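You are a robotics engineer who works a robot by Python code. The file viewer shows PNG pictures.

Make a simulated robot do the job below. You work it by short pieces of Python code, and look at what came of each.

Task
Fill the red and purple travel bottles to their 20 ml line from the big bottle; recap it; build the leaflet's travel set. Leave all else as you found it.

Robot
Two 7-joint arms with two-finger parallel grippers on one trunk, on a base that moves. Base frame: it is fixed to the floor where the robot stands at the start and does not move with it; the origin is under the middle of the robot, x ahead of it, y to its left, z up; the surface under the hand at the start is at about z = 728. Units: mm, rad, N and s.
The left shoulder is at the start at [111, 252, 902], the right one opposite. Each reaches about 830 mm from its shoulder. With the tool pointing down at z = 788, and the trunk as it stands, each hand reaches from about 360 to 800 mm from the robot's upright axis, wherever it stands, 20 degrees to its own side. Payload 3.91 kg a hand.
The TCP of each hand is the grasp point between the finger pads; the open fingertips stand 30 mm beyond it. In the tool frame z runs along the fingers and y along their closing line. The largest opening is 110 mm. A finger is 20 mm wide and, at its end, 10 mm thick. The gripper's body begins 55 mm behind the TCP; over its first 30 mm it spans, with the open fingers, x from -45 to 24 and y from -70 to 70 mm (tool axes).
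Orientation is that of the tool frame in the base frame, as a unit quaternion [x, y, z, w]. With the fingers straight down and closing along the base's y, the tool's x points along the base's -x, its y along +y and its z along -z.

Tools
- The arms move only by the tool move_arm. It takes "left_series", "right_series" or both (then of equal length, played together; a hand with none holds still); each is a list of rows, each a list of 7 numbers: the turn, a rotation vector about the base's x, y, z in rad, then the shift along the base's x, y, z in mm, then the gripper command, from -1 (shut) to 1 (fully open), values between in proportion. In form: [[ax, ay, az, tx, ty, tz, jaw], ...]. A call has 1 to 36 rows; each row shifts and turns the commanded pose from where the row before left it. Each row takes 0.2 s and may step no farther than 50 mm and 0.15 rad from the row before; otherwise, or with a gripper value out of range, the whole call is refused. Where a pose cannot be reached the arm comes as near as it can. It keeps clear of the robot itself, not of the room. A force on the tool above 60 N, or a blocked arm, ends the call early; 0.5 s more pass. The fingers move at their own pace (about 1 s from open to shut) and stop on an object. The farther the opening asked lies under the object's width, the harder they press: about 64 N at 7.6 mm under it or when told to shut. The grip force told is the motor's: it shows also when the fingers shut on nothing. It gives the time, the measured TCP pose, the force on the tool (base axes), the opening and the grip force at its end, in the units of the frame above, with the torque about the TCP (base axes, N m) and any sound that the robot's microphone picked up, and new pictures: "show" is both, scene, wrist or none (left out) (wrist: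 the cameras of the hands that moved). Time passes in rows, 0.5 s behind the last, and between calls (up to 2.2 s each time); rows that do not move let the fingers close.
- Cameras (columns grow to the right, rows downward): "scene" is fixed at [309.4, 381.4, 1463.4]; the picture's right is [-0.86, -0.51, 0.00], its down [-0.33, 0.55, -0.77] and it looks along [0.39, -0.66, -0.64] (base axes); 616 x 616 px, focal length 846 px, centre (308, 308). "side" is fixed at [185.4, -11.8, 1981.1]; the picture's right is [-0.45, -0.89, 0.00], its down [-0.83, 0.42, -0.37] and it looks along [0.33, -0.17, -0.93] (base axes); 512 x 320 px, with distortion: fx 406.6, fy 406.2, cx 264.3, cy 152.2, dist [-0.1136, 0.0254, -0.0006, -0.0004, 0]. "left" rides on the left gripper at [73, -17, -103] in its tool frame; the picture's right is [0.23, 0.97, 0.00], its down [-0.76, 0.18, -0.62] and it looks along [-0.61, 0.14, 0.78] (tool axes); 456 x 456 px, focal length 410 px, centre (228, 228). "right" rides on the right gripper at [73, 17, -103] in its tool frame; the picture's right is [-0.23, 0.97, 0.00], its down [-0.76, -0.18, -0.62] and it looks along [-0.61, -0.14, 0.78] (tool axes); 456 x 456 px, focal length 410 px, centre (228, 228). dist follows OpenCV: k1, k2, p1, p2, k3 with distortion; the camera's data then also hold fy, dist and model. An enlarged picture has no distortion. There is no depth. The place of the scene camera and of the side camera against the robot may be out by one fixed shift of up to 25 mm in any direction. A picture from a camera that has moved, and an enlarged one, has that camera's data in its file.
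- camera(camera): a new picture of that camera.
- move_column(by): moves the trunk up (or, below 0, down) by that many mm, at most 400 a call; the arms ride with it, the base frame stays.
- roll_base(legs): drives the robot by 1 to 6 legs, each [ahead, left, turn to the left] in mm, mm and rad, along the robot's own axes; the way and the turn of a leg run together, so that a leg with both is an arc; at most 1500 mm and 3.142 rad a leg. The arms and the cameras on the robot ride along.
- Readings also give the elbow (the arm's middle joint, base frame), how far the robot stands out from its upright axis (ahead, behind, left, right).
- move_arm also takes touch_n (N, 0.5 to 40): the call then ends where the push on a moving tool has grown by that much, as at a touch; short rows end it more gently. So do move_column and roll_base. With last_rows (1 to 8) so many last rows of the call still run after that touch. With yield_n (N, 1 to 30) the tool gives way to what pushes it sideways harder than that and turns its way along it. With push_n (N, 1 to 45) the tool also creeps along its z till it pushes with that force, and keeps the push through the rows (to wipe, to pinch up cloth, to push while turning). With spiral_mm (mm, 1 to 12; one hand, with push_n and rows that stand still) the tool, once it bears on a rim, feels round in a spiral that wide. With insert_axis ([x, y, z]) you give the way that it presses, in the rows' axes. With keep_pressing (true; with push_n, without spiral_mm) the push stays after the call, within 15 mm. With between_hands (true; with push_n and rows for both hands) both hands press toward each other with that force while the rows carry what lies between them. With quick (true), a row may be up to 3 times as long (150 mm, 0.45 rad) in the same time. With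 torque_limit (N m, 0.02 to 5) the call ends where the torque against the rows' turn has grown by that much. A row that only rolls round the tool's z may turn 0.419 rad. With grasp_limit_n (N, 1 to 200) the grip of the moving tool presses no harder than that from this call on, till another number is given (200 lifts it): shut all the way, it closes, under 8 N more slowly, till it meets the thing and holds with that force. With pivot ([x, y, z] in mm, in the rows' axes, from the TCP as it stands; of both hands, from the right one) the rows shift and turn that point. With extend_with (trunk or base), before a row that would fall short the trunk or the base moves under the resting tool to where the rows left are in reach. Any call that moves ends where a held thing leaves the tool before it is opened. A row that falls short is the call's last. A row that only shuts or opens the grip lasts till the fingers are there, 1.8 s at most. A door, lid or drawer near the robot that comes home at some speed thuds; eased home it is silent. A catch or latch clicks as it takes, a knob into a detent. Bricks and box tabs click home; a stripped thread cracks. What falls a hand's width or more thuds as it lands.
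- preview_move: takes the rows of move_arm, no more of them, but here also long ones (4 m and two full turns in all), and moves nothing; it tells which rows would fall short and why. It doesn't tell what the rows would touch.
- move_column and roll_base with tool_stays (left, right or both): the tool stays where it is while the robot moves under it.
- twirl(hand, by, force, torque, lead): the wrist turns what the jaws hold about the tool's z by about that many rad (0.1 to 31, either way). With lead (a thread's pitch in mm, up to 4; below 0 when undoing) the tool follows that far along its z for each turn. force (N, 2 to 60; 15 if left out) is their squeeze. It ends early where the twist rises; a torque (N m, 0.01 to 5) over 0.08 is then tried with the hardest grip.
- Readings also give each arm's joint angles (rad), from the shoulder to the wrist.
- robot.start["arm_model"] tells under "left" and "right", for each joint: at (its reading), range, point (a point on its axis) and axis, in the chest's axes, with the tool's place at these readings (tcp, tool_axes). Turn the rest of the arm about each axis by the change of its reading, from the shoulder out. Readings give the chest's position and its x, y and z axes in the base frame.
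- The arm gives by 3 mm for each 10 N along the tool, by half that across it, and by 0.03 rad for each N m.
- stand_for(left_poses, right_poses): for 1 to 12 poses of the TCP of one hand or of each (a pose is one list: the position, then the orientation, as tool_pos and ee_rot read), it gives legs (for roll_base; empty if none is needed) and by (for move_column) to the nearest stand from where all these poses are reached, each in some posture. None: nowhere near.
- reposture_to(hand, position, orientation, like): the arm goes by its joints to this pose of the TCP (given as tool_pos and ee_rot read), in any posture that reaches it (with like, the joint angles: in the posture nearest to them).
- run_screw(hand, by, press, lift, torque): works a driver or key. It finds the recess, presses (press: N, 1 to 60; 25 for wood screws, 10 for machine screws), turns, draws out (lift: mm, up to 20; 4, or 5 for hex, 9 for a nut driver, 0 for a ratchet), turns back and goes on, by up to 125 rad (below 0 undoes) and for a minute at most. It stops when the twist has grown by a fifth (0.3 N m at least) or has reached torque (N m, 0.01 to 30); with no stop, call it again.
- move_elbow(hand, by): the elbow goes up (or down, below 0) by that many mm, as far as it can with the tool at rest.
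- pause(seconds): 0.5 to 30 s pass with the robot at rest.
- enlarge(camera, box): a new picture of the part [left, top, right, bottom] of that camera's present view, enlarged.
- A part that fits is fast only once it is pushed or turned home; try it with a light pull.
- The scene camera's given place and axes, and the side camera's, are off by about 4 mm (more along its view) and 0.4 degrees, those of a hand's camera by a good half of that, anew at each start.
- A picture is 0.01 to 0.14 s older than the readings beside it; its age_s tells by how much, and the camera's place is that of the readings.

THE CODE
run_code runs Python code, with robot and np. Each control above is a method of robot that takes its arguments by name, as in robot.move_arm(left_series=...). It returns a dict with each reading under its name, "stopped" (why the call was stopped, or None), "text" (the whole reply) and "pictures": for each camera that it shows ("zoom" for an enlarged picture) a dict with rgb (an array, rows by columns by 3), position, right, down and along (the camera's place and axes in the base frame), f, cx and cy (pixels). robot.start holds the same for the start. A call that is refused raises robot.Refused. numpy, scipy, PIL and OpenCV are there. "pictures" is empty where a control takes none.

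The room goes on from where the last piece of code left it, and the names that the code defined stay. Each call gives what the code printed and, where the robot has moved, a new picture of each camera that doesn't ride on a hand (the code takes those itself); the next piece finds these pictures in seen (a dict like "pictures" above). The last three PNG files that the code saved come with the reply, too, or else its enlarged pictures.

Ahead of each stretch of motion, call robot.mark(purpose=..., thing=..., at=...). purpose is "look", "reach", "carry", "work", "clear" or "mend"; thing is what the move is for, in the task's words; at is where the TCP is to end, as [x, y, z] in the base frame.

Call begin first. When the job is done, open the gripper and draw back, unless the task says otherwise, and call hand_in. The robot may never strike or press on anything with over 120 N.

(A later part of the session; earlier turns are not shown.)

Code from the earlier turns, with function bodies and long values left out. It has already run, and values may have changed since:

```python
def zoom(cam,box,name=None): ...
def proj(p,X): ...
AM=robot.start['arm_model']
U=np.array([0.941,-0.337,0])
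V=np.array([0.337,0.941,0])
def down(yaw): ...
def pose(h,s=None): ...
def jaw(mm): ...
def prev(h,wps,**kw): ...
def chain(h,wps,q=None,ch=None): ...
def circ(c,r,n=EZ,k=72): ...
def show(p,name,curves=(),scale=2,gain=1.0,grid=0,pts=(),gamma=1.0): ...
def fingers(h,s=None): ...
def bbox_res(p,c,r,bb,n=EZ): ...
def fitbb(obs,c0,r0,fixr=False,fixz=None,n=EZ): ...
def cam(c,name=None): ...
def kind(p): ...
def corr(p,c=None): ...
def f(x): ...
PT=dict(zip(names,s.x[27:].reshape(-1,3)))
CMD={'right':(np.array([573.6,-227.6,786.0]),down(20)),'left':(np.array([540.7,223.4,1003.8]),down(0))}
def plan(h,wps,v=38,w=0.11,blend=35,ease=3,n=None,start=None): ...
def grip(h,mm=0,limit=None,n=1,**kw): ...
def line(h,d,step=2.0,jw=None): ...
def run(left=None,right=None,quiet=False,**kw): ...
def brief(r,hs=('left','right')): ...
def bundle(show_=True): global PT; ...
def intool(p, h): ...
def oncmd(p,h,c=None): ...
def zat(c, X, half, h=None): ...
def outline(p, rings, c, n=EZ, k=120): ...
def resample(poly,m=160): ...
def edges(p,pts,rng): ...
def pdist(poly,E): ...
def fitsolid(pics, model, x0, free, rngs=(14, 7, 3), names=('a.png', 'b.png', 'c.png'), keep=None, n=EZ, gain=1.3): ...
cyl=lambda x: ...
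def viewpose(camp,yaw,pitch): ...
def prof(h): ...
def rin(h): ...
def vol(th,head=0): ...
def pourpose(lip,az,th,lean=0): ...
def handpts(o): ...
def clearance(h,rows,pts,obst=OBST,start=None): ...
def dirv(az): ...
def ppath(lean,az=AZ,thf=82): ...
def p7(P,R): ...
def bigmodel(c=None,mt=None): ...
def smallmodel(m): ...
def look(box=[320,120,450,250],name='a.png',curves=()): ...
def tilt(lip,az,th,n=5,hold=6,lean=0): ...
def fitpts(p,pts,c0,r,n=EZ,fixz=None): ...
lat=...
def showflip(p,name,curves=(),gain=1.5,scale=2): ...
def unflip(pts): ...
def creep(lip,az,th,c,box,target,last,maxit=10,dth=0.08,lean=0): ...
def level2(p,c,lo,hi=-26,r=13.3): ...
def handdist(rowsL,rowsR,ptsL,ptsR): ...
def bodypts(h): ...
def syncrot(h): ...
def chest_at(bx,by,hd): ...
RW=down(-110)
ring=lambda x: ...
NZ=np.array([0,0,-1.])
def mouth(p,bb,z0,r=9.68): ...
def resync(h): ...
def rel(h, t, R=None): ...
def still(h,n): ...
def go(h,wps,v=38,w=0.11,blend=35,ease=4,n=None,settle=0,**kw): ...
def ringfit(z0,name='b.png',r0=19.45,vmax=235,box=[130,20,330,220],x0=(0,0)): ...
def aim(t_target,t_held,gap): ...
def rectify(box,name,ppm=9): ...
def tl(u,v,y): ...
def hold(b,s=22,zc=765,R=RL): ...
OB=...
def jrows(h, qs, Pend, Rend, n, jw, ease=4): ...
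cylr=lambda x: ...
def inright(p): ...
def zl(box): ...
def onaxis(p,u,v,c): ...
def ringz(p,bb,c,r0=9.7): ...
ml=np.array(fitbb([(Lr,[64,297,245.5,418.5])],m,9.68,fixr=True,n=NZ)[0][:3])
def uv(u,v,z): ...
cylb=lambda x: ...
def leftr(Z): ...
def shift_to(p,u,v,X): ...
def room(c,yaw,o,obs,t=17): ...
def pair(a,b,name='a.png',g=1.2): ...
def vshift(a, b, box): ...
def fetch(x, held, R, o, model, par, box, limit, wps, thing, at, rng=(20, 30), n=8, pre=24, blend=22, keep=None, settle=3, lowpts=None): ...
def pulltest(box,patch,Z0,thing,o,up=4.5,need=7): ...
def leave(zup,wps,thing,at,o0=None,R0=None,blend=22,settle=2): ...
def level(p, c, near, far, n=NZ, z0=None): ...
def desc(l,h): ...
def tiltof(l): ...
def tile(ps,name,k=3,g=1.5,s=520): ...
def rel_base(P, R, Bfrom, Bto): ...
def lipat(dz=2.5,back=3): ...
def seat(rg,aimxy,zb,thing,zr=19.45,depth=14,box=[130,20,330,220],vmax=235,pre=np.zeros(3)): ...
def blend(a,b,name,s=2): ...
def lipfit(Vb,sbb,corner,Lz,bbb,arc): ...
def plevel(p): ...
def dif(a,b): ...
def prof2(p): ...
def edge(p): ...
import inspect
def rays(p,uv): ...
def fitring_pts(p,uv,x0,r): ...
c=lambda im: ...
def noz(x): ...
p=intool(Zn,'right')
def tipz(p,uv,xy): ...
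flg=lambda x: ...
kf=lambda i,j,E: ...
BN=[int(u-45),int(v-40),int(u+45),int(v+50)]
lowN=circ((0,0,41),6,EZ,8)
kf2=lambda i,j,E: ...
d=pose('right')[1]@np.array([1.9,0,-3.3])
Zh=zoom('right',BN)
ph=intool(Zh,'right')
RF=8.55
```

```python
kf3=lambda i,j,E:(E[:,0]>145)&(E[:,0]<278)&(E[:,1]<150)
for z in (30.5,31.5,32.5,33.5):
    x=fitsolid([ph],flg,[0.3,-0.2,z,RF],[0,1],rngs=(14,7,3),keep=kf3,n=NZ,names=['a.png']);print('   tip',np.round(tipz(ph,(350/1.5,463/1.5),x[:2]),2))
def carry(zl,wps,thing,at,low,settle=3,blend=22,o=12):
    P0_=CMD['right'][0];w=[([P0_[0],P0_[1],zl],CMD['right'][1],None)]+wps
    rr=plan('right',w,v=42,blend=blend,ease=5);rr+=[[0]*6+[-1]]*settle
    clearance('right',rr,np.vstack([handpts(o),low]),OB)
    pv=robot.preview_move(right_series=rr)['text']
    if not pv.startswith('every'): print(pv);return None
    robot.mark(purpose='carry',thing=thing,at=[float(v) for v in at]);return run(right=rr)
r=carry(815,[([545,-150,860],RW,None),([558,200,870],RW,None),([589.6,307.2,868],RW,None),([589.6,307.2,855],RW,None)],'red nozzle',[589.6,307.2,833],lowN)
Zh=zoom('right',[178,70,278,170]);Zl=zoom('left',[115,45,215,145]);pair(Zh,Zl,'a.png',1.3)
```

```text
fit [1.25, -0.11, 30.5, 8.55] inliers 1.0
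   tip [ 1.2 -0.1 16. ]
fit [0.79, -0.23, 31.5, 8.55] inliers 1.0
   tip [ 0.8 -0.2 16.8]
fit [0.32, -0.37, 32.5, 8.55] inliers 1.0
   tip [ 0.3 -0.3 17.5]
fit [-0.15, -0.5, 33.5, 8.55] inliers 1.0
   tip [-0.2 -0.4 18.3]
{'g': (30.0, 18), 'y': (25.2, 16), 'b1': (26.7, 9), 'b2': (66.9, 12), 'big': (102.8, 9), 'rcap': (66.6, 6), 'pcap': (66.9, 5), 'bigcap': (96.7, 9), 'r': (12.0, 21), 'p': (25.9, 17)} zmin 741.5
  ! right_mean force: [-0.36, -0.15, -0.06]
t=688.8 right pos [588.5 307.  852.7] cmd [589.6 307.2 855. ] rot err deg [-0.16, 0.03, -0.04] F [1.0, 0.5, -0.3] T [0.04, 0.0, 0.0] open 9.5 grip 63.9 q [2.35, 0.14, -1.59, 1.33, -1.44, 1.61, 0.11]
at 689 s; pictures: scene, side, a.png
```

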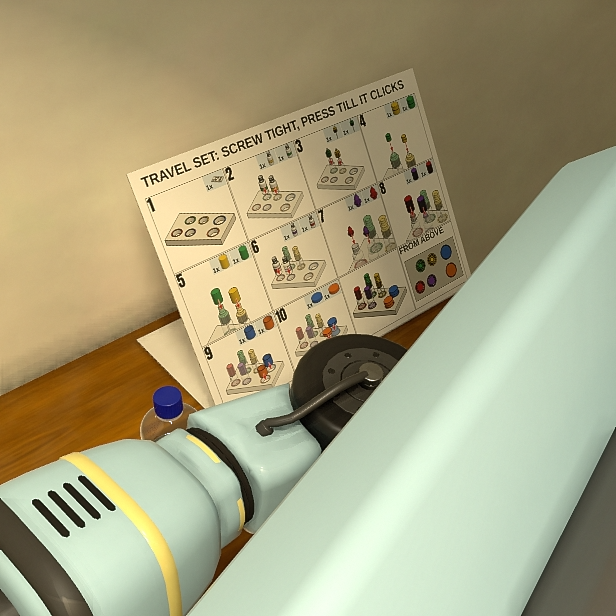

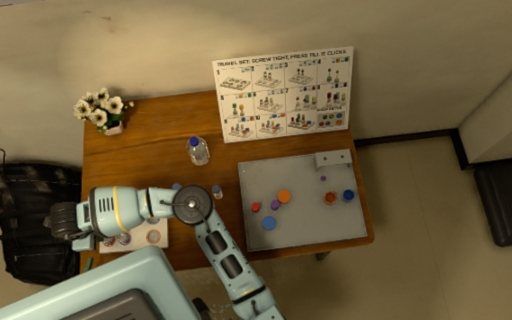

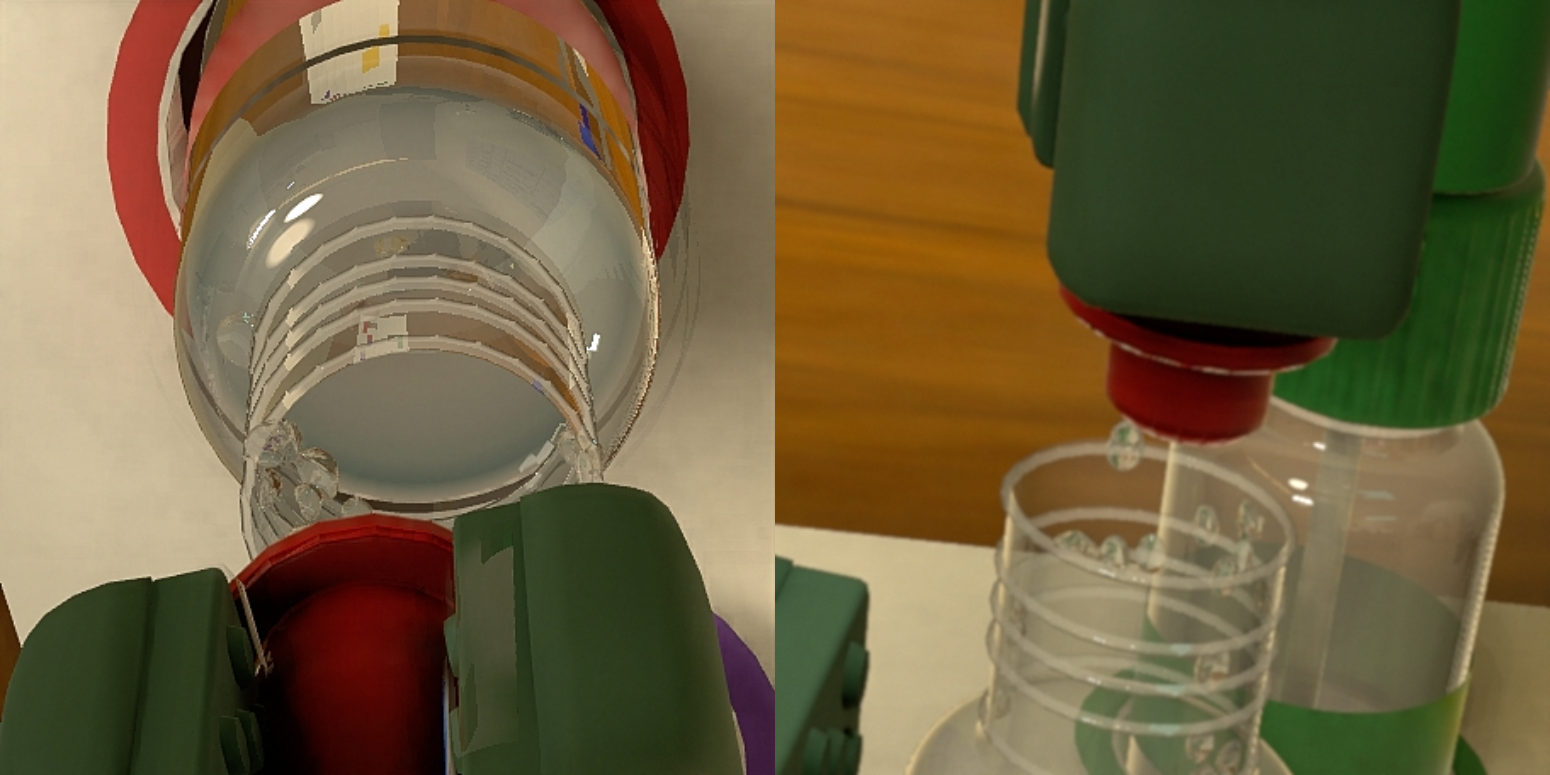

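```python
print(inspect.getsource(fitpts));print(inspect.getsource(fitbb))
ph=intool(Zh,'right');pl_=leftr(Zl)
m_uv=np.array([(243,490),(247,440),(262,410),(300,373),(350,347),(400,336),(440,335),(480,342),(520,358),(560,388),(590,425),(603,470)])/1.7
for r_ in (9.5,9.68):
    print('mouth right',r_,np.round(fitring_pts(ph,m_uv,[0,2,52],r_)[0],2))
x=fitsolid([ph],ring,[*fitring_pts(ph,m_uv,[0,2,52],9.68)[0],9.68],[0,1,2],rngs=(4,3),keep=lambda i,j,E:E[:,1]<275,n=NZ,names=['a.png'])
# left camera: mouth, flange, plug
ml=fitbb([(pl_,[(1001-775)/1.7,(1294-775)/1.7,439/1.7,591/1.7])],[0,0,52],9.68,fixr=True,n=NZ);print('mouth left',ml)
def lat(p,u,v,yplane):
    d=rays(p,[(u,v)])[0];o=np.array(p['position']);return o+d*(yplane-o[1])/d[1]
print(np.round(pl_['position'],1))
for nm,u,v in(('mouth c',1147.5,515),('flange L',1061,290),('flange R',1336,345),('plug L',1107,392),('plug R',1268,412),('plug bottom',1190,442),('flange front',1205,370)):
    print(nm,np.round(lat(pl_,(u-775)/1.7,v/1.7,0),2))
```

```text
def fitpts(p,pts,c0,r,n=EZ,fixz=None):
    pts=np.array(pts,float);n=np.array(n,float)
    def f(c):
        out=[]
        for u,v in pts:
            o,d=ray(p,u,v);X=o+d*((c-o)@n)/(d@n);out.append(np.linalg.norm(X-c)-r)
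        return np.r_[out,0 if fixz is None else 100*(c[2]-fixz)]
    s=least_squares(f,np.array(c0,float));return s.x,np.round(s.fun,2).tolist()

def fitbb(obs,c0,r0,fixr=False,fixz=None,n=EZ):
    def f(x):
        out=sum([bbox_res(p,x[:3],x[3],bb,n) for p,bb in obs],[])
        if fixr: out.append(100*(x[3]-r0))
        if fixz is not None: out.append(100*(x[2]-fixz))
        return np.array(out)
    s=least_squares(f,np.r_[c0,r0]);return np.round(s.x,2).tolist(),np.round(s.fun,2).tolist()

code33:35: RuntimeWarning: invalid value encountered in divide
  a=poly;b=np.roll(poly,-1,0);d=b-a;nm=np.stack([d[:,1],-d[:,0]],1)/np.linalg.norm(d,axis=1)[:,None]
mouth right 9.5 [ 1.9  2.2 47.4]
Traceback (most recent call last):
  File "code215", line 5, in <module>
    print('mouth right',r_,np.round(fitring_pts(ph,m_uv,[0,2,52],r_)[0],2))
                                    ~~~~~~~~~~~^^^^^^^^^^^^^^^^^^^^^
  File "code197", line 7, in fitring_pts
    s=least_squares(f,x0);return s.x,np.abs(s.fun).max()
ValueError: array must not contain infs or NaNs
at 689 s; pictures: none, as the robot has not moved
```

```python
mr=fitpts(ph,m_uv,[0,2,52],9.68,n=NZ);print('mouth right',mr)
x=fitsolid([ph],ring,[*mr[0],9.68],[0,1,2],rngs=(4,3),keep=lambda i,j,E:E[:,1]<275,n=NZ,names=['a.png'])
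ml=fitbb([(pl_,[(1001-775)/1.7,(1294-775)/1.7,439/1.7,591/1.7])],[0,0,52],9.68,fixr=True,n=NZ);print('mouth left',ml)
def lat(p,u,v,yplane):
    d=rays(p,[(u,v)])[0];o=np.array(p['position']);return o+d*(yplane-o[1])/d[1]
print(np.round(pl_['position'],1))
for nm,u,v,yp in(('mouth c',1147.5,515,2.3),('flange L',1061,290,0),('flange R',1336,345,0),('plug L',1107,392,0),('plug R',1268,412,0),('plug bottom',1180,442,-5.2),('flange front',1190,368,-8.6)):
    print(nm,np.round(lat(pl_,(u-775)/1.7,v/1.7,yp),2))
```

```text
mouth right (array([ 0.9,  2. , 49.4]), [-0.3, 0.15, 0.22, 0.1, -0.03, -0.11, -0.09, -0.06, -0.01, 0.02, 0.13, -0.04, 0.0])
fit [-0.31, 1.83, 51.62, 9.68] inliers 0.87
mouth left ([-0.17, 0.59, 57.31, 9.68], [-0.11, 0.11, 0.22, -0.21, -0.0])
[  34.3 -192.8  -40.7]
mouth c [-0.4  2.3 58.3]
flange L [ 7.2  0.  42.8]
flange R [-10.4   0.   44.1]
plug L [ 3.6  0.  49. ]
plug R [-6.8  0.  49.1]
plug bottom [-0.4 -5.2 49.3]
flange front [ 0.2 -8.6 42.9]
at 689 s; pictures: a.png
```

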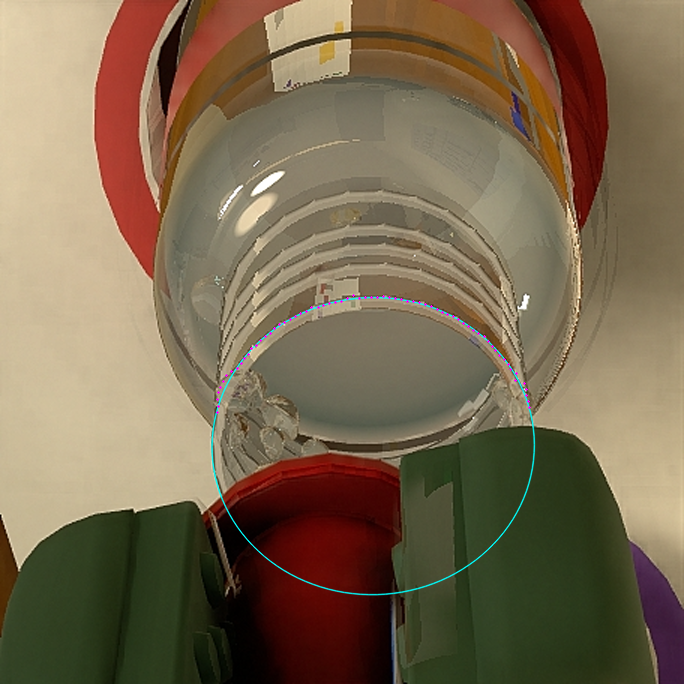

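```python
tg=aim([1.0*0.85,2.4*0.85,0],[0,0,0],-12.0)
r=go('right',[(tg+[0,0,7],RW,None),(tg,RW,None)],n=5,ease=2,blend=3,settle=1)
Zh=zoom('right',[178,90,278,190]);Zl=zoom('left',[115,65,215,165]);pair(Zh,Zl,'a.png',1.3)
```

```text
t=690.1 right pos [592.4 306.8 841.7] cmd [591.8 307.3 843. ] rot err deg [-0.16, 0.03, -0.04] F [0.6, 0.7, -0.2] T [-0.03, -0.01, -0.02] open 9.5 grip 63.7 q [2.33, 0.14, -1.6, 1.33, -1.45, 1.59, 0.1]
at 690 s; pictures: scene, side, a.png
```

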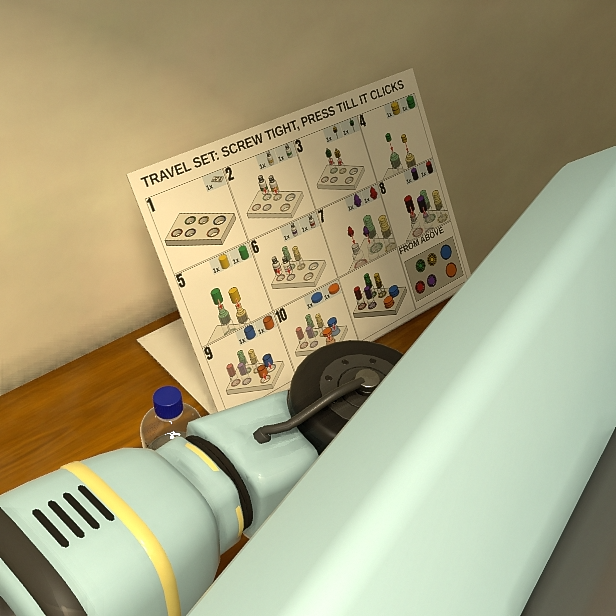

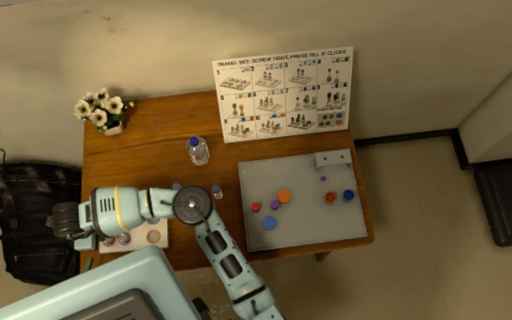

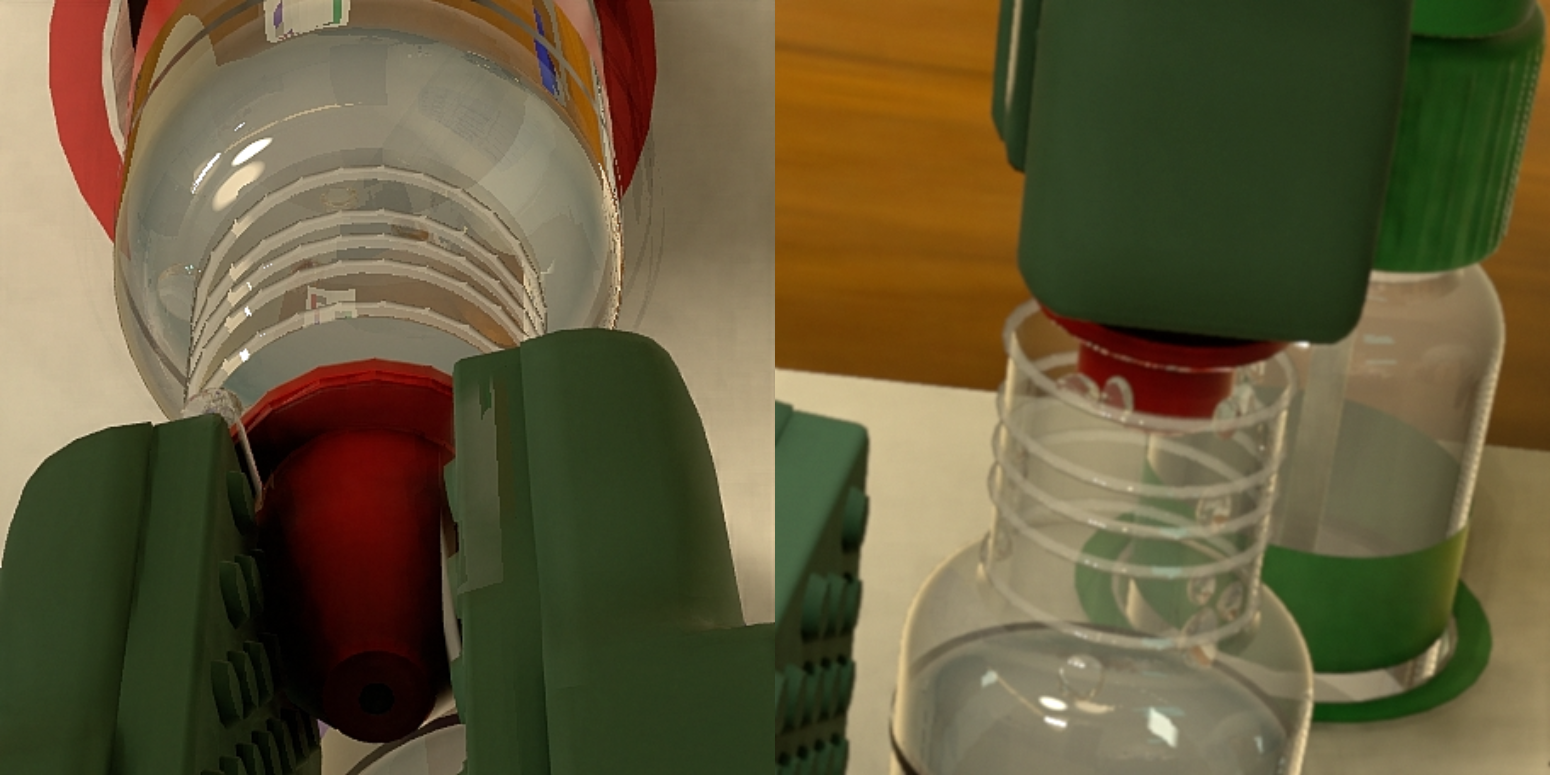

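```python
ph=intool(Zh,'right')
m_uv=np.array([(196,392),(225,358),(260,331),(300,312),(340,303),(375,301),(420,307),(460,320),(500,340)])/1.7
for z in (38,39,40):
    x=fitsolid([ph],ring,[0.5,-0.5,z,9.68],[0,1],rngs=(6,4,3),keep=lambda i,j,E:E[:,1]<205,n=NZ,names=['a.png'])
x=fitsolid([ph],flg,[0.3,-0.4,32.5,8.7],[0,1],rngs=(6,4,3),keep=lambda i,j,E:(E[:,1]<250)&(E[:,0]>145)&(E[:,0]<262),n=NZ,names=['b.png'])
```

```text
fit [0.06, -0.91, 38.0, 9.68] inliers 1.0
fit [1.03, -0.33, 39.0, 9.68] inliers 0.8
fit [0.62, -0.38, 40.0, 9.68] inliers 0.76
fit [0.1, -0.45, 32.5, 8.7] inliers 1.0
at 690 s; pictures: a.png, b.png
```

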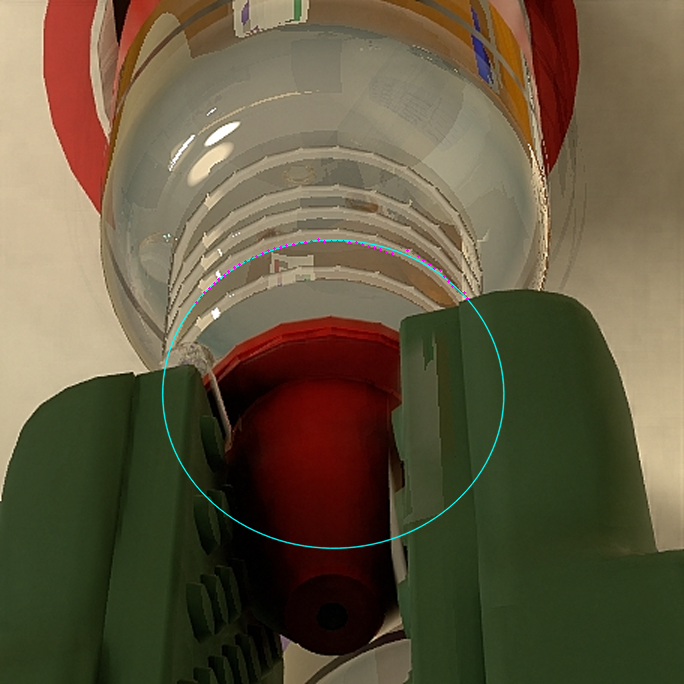

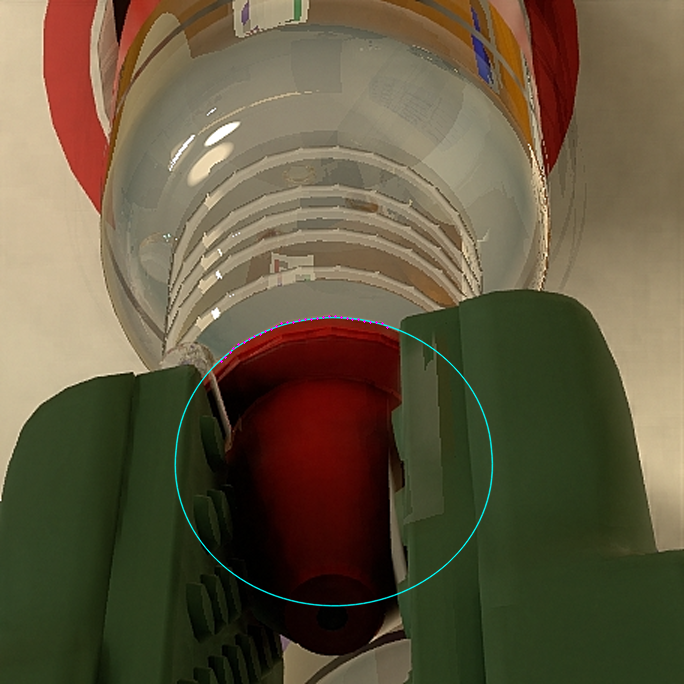

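```python
robot.mark(purpose='work',thing='red nozzle',at=[591.6,307.5,835])
d=pose('right')[1]@np.array([0.25,-0.3,0])
r=run(right=[[0,0,0,float(d[0]),float(d[1]),-1.0,-1]]+line('right',[0,0,-13],1.3),touch_n=14)
print([l for l in r['text'].split('\n') if 'heard' in l or 'sound' in l])
Zh=zoom('right',[178,90,278,190]);Zl=zoom('left',[115,65,215,165]);pair(Zh,Zl,'a.png',1.3)
```

```text
! heard: snap
  ! stopped in row 10 (right hand): the force on the tool changed by as much as was asked; the commanded pose now lies on the row's line, as far along as the tool got
t=692.7 right pos [591.1 309.2 839.2] cmd [591.6 307.6 839.1] rot err deg [-0.16, 0.03, -0.04] F [-0.9, 0.1, 0.9] T [-0.01, 0.0, 0.04] open 9.5 grip 63.4 q [2.33, 0.14, -1.6, 1.33, -1.46, 1.59, 0.1]
['heard: snap']
at 693 s; pictures: scene, side, a.png
```

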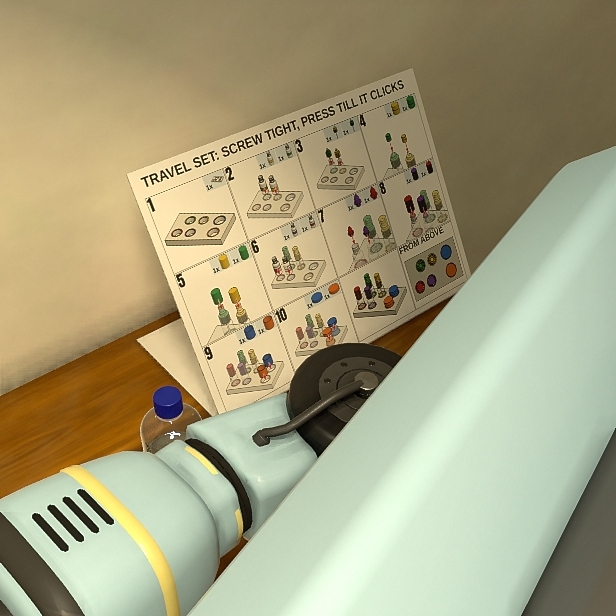

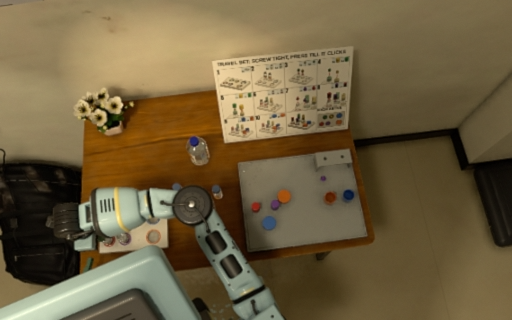

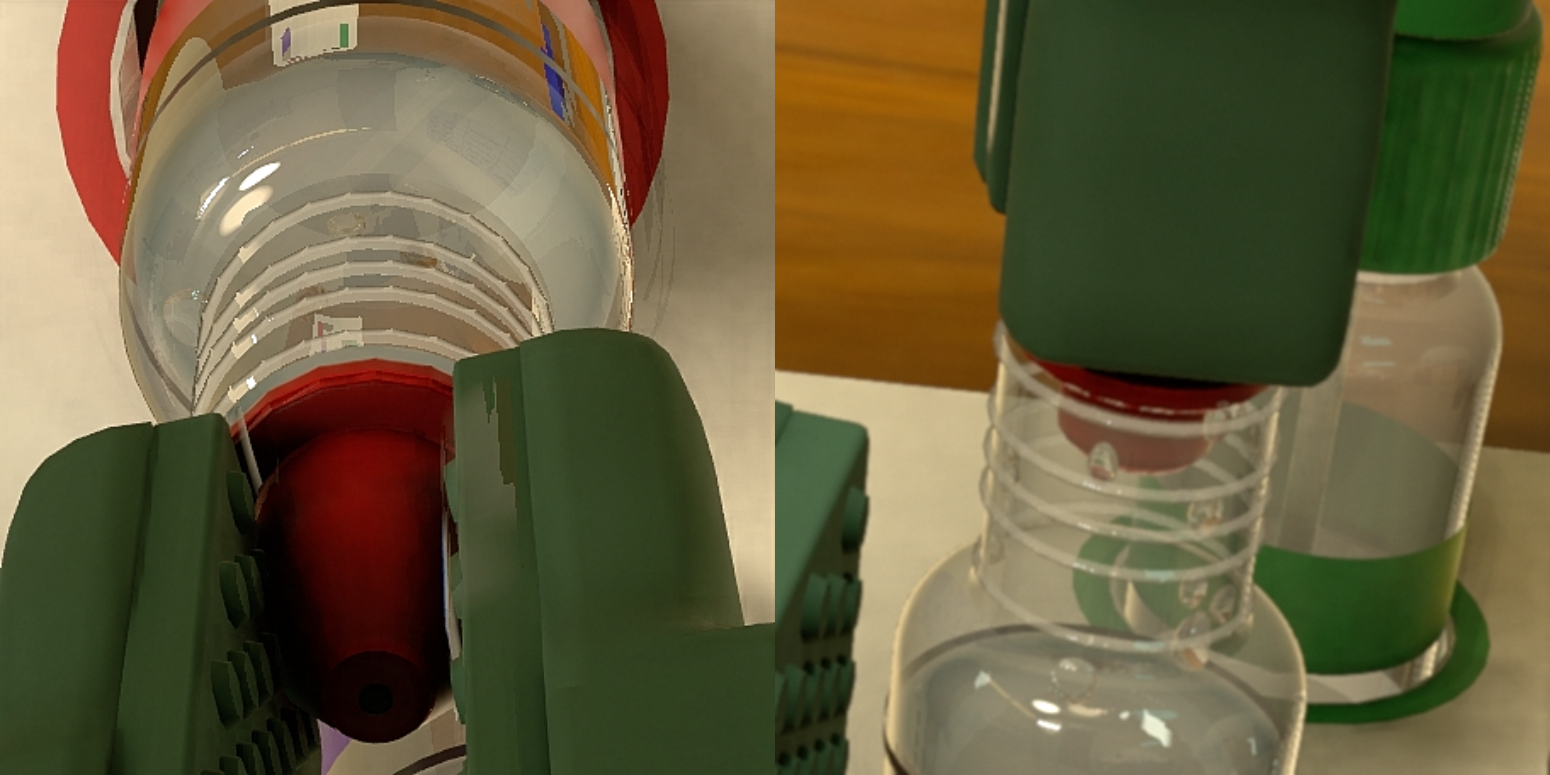

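```python
bx=[115,95,215,195];Z0=zoom('left',bx)
ok=pulltest(bx,[85,335,280,440],Z0,'red nozzle',24)
print(ok,CMD['right'][0])
```

```text
patch moved (np.int64(12), np.int64(-24)) force [-1.7, 0.1, -1.0]
True [591.6 307.6 839.5]
at 695 s; pictures: scene, side, a.png
```

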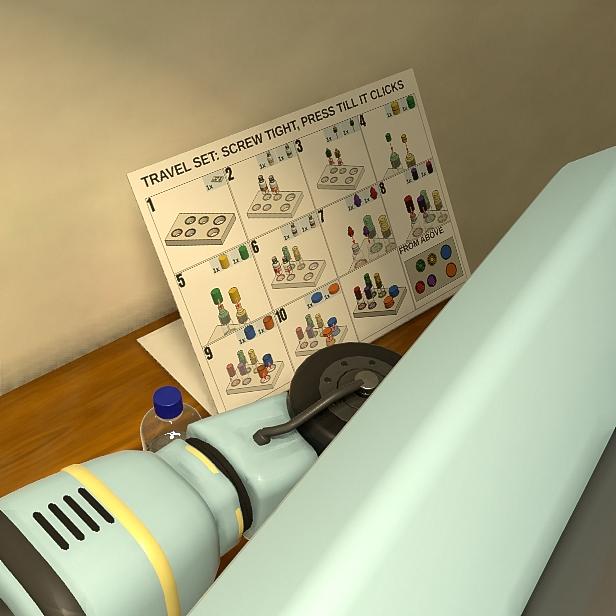

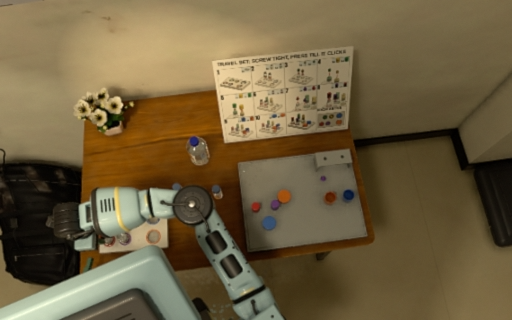

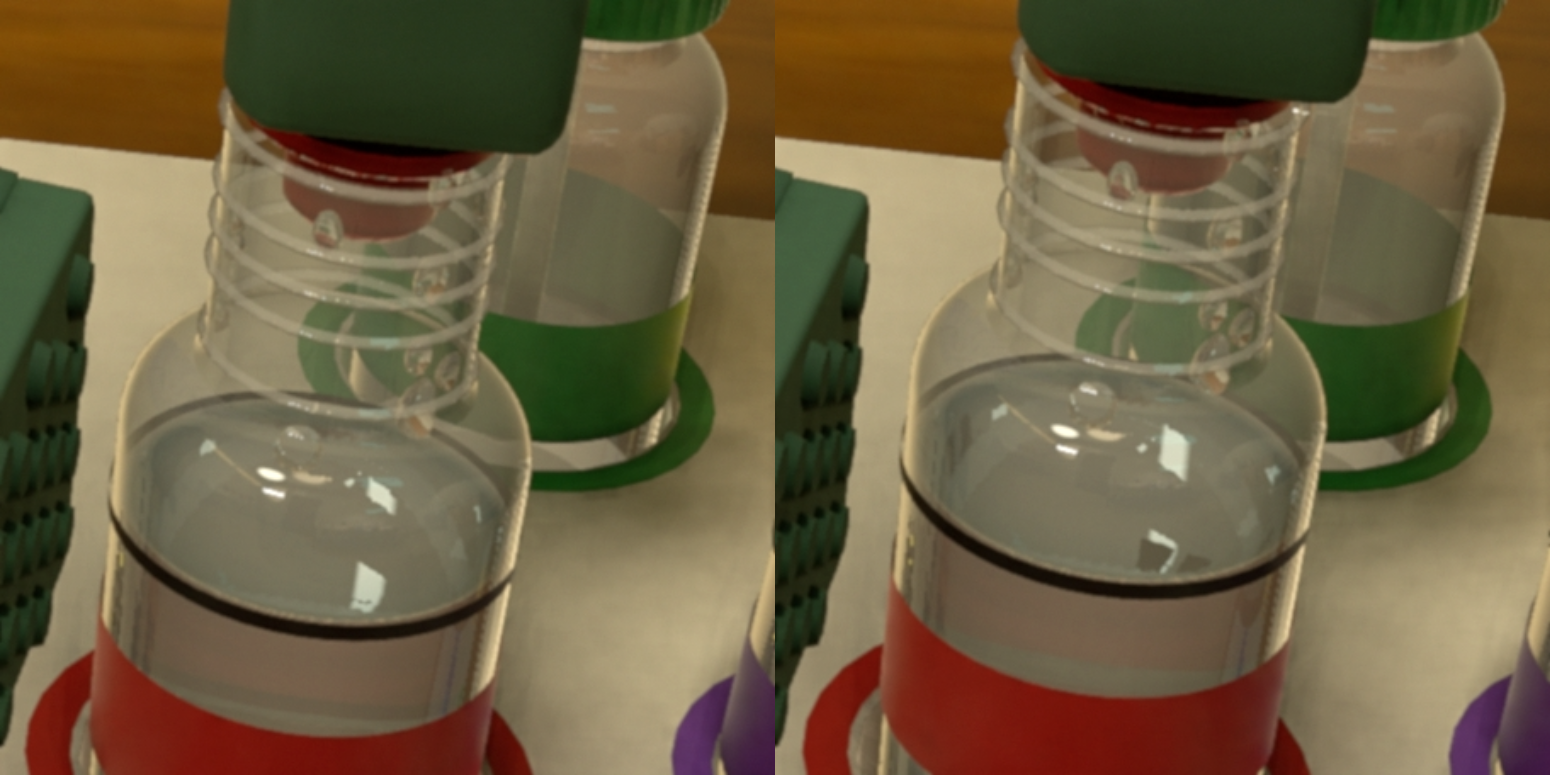

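```python
OB['r']=(np.array([591.,307.6,818.]),14.7)
RN=down(-35);hv=np.r_[PT['pnoz'][:2],806]
print(AM['right'][6] if 'right' in AM and isinstance(AM['right'],list) else '')
chain('right',[([558,200,872],RW),([500,-200,862],down(-60)),(hv+[0,0,35],RN),(hv,RN),(hv-[0,0,30],RN)])
OB['ojar']=(np.array([404,-362.6,763.]),19);OB['bjar']=(np.array([383.3,-415.3,763.]),19)
for i,t in enumerate((0,20,40,60,80,100)): OB['rack%d'%i]=(np.r_[np.array([503,-368])+12*U[:2]-(12+t)*V[:2],787],13)
print(room(hv,-35,24,{k:v for k,v in OB.items() if k.startswith('rack') or k=='ojar'}))
```

```text
[558 200 872] [2.39, 0.49, -1.56, 1.74, -1.4, 1.64, 0.17] 0.0 0.0 elbow [ 474.5  -96.  1036.4]
[ 500 -200  862] [2.38, 1.58, -1.52, 1.99, -1.48, 1.77, -1.53] 0.0 0.0 elbow [ 229.9 -335.   988.3]
[ 470. -376.  841.] [2.36, 1.76, -1.54, 1.62, -1.59, 1.75, -2.54] 0.0 0.0 elbow [ 168.3 -342.9  977.8]
[ 470. -376.  806.] [2.32, 1.78, -1.62, 1.63, -1.59, 1.64, -2.54] 0.0 0.0 elbow [ 164.3 -343.   976.3]
[ 470. -376.  776.] [2.29, 1.78, -1.68, 1.63, -1.59, 1.54, -2.54] 0.0 0.0 elbow [ 163.8 -343.   975.4]
[33.1, 13.8, 20.5, 24.4, 31.4, 44.3, 60.5]
at 695 s; pictures: none, as the robot has not moved
```

```python
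ok=leave(868,[([558,200,874],RW,24),([505,-180,866],down(-62),24),(hv+[0,0,32],RN,24),(hv,RN,24)],'purple nozzle',np.r_[hv[:2],777],blend=24)
pr=cam('right');Zn=zoom('right',[188,85,268,165]);pair(pr,Zn,'a.png',1.3)
p=intool(Zn,'right');RF=8.7
x=fitsolid([p],flg,[0.1,0.3,63,RF],[0,1,2],rngs=(30,14,7,4,3),keep=kf,n=NZ,names=['b.png'])
pair(zoom('left',[115,65,215,165]),cam('left'),'c.png')
```

```text
{'g': (20.7, 0), 'y': (20.5, 4), 'b1': (45.6, 11), 'b2': (76.7, 8), 'big': (124.9, 10), 'rcap': (66.1, 13), 'pcap': (61.9, 15), 'bigcap': (121.2, 10), 'r': (0.3, 0), 'p': (30.1, 0), 'ojar': (35.8, 24), 'bjar': (54.3, 24), 'rack0': (14.3, 24), 'rack1': (20.5, 24), 'rack2': (24.4, 24), 'rack3': (33.2, 22), 'rack4': (45.7, 24), 'rack5': (61.5, 22)} zmin 776.0
  ! right_mean force: [0.3, -0.48, -0.06]
t=700.3 right pos [ 471.7 -377.   805.1] cmd [ 470.5 -375.9  806. ] rot err deg [0.18, -0.18, -0.17] F [-0.2, 1.1, 0.0] T [0.03, -0.01, 0.0] open 24.6 grip 0.1 q [2.24, 1.78, -1.55, 1.63, -1.57, 1.62, -2.54]
fit [-0.36, 0.7, 62.58, 8.7] inliers 0.99
at 700 s; pictures: scene, side, a.png, b.png, c.png
```

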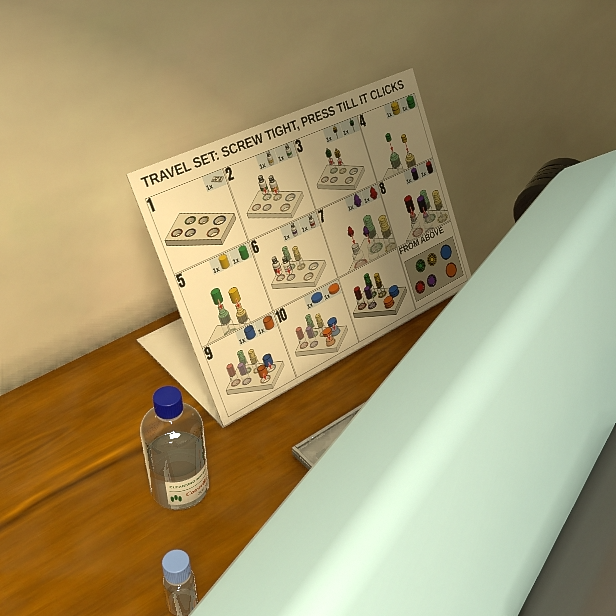

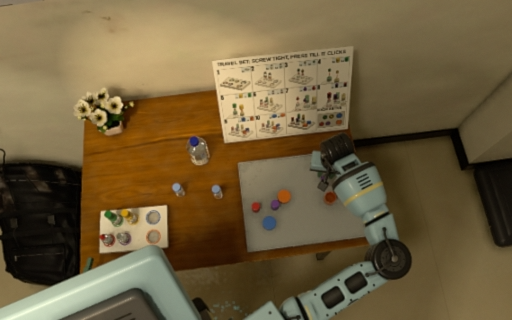

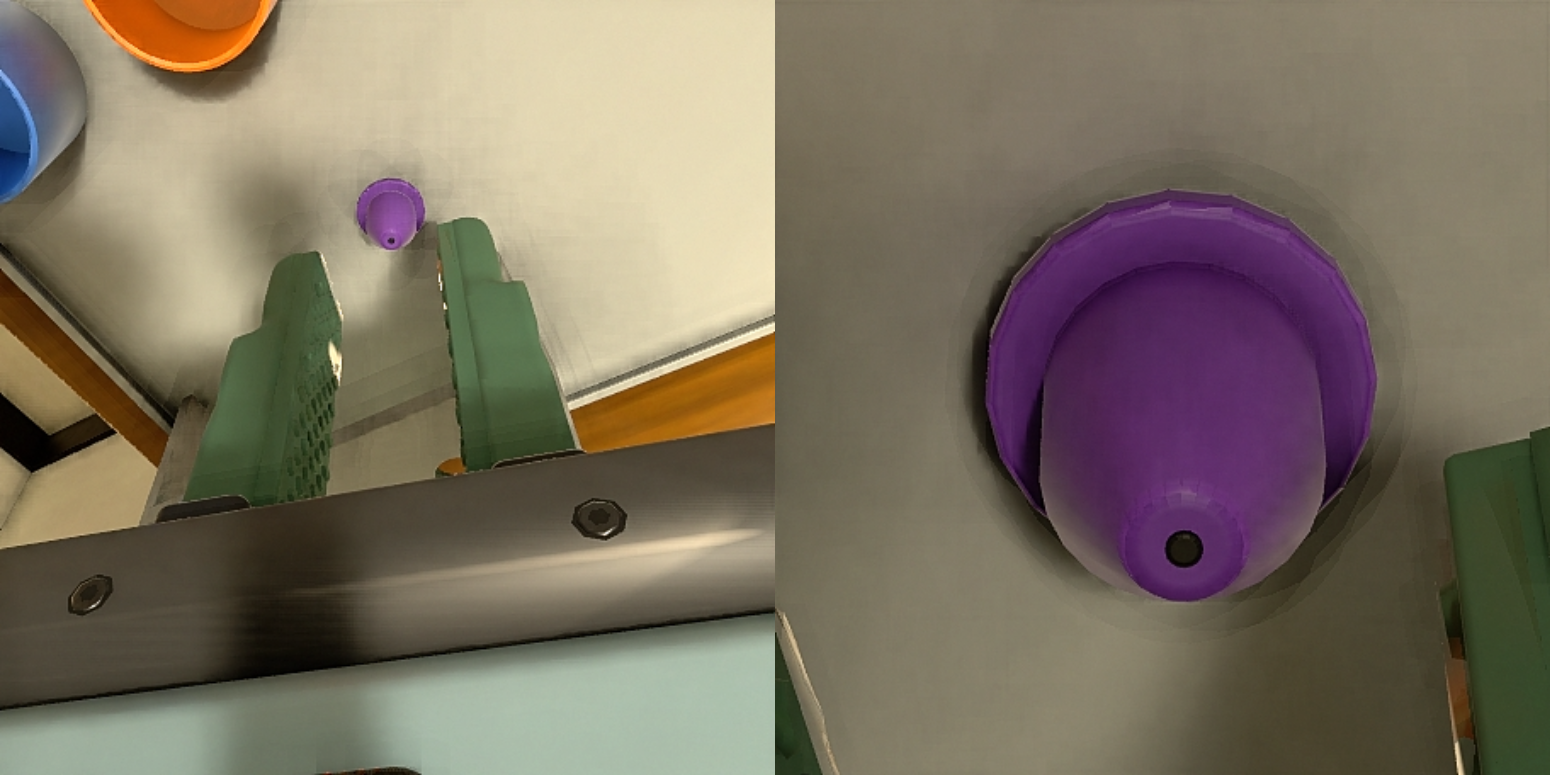

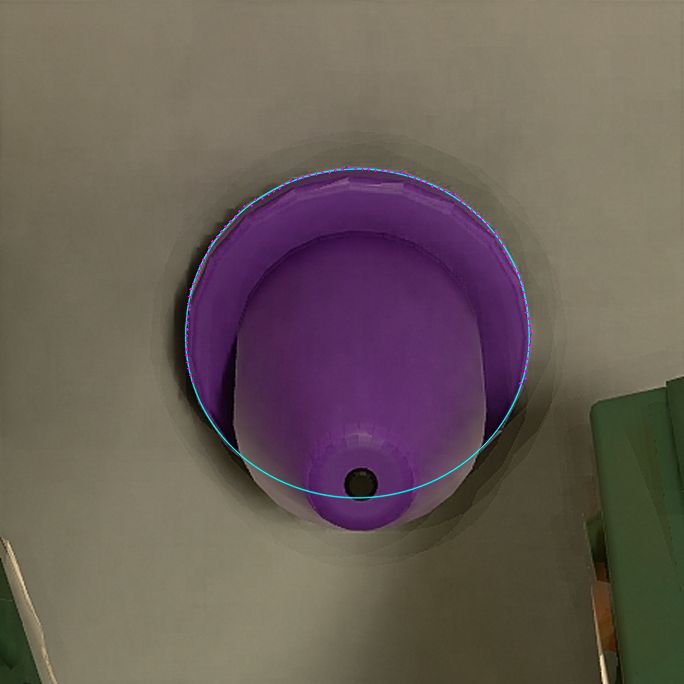

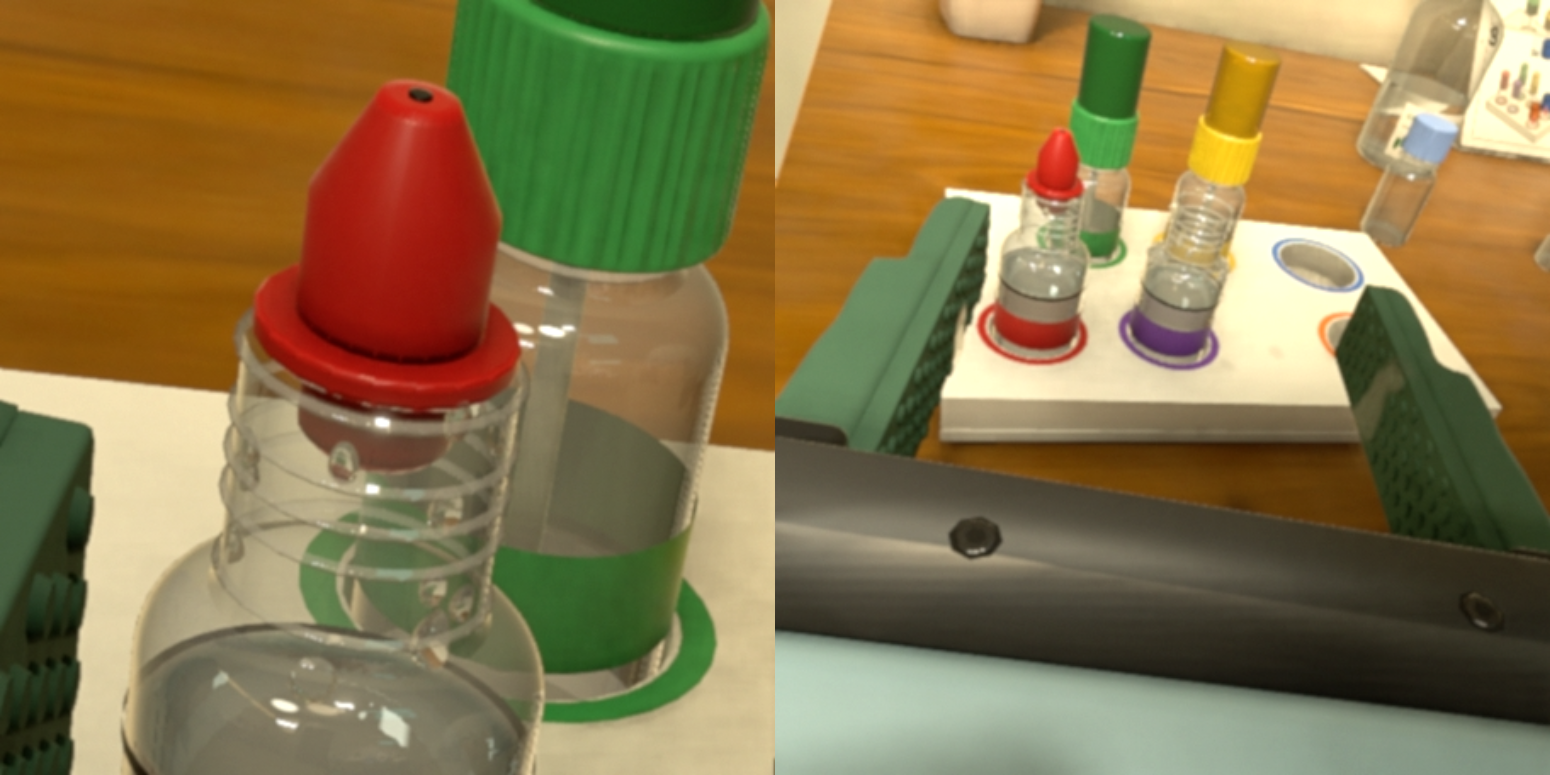

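```python
pt=intool(pr,'right')
for uv_ in((335,443),(452,400),(335,408),(452,365)):
    d=rays(pt,[np.array(uv_)/1.7])[0];o=np.array(pt['position'])
    print(uv_,[np.round(o+d*(z-o[2])/d[2],1).tolist() for z in(18.5,72)])
```

```text
(335, 443) [[-34.9, -21.2, 18.5], [-82.5, -38.0, 72.0]]
(452, 400) [[-28.1, 8.4, 18.5], [-72.7, 4.6, 72.0]]
(335, 408) [[-24.3, -18.1, 18.5], [-67.3, -33.6, 72.0]]
(452, 365) [[-18.3, 10.2, 18.5], [-58.6, 7.0, 72.0]]
at 700 s; pictures: none, as the robot has not moved
```

```python
heldN=[-0.1,-0.5,34.0]
x2=fetch(x,heldN,RN,24,flg,[RF],BN,60,[835,([500,-200,862],down(-65),None),([552,190,868],RW,None),([572.6,261,866],RW,None),([572.6,261,855],RW,None)],'purple nozzle',[572.6,261,839],rng=(8,13),pre=16,keep=kf,lowpts=lowN)
Zh=zoom('right',[178,70,278,170]);Zl=zoom('left',[205,55,305,155]);pair(Zh,Zl,'a.png',1.3)
```

```text
t=702.2 right pos [ 470.8 -374.8  777.3] cmd [ 471.5 -375.   777.4] rot err deg [0.18, -0.18, -0.17] F [-0.2, 0.6, -0.3] T [0.0, 0.01, 0.02] open 24.6 grip 0.1 q [2.25, 1.78, -1.64, 1.64, -1.58, 1.54, -2.53]
fit [-1.63, -0.32, 34.14, 8.7] inliers 0.9
t=702.9 right pos [ 471.  -375.2  778.9] cmd [ 472.4 -375.5  777.3] rot err deg [0.26, -0.32, -0.17] F [0.4, 1.7, 3.7] T [0.08, -0.04, -0.02] open 10.3 grip 64.6 q [2.25, 1.78, -1.63, 1.63, -1.58, 1.54, -2.54]
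{'g': (29.3, 25), 'y': (29.2, 19), 'b1': (46.6, 12), 'b2': (82.9, 14), 'big': (124.7, 12), 'rcap': (51.7, 9), 'pcap': (54.3, 7), 'bigcap': (122.4, 12), 'r': (26.6, 22), 'p': (12.0, 22), 'ojar': (35.9, 1), 'bjar': (54.7, 0), 'rack0': (12.5, 0), 'rack1': (17.8, 0), 'rack2': (23.0, 0), 'rack3': (32.7, 1), 'rack4': (47.6, 1), 'rack5': (56.0, 0)} zmin 740.4
  ! right_mean force: [-0.07, 0.03, 0.07]
t=708.2 right pos [572.3 261.6 854.7] cmd [572.6 261.  855. ] rot err deg [-0.22, -0.29, -0.46] F [0.1, 0.0, 0.6] T [-0.01, -0.01, 0.0] open 10.3 grip 63.4 q [2.34, 0.3, -1.57, 1.55, -1.45, 1.62, 0.18]
at 708 s; pictures: scene, side, b.png, a.png
```

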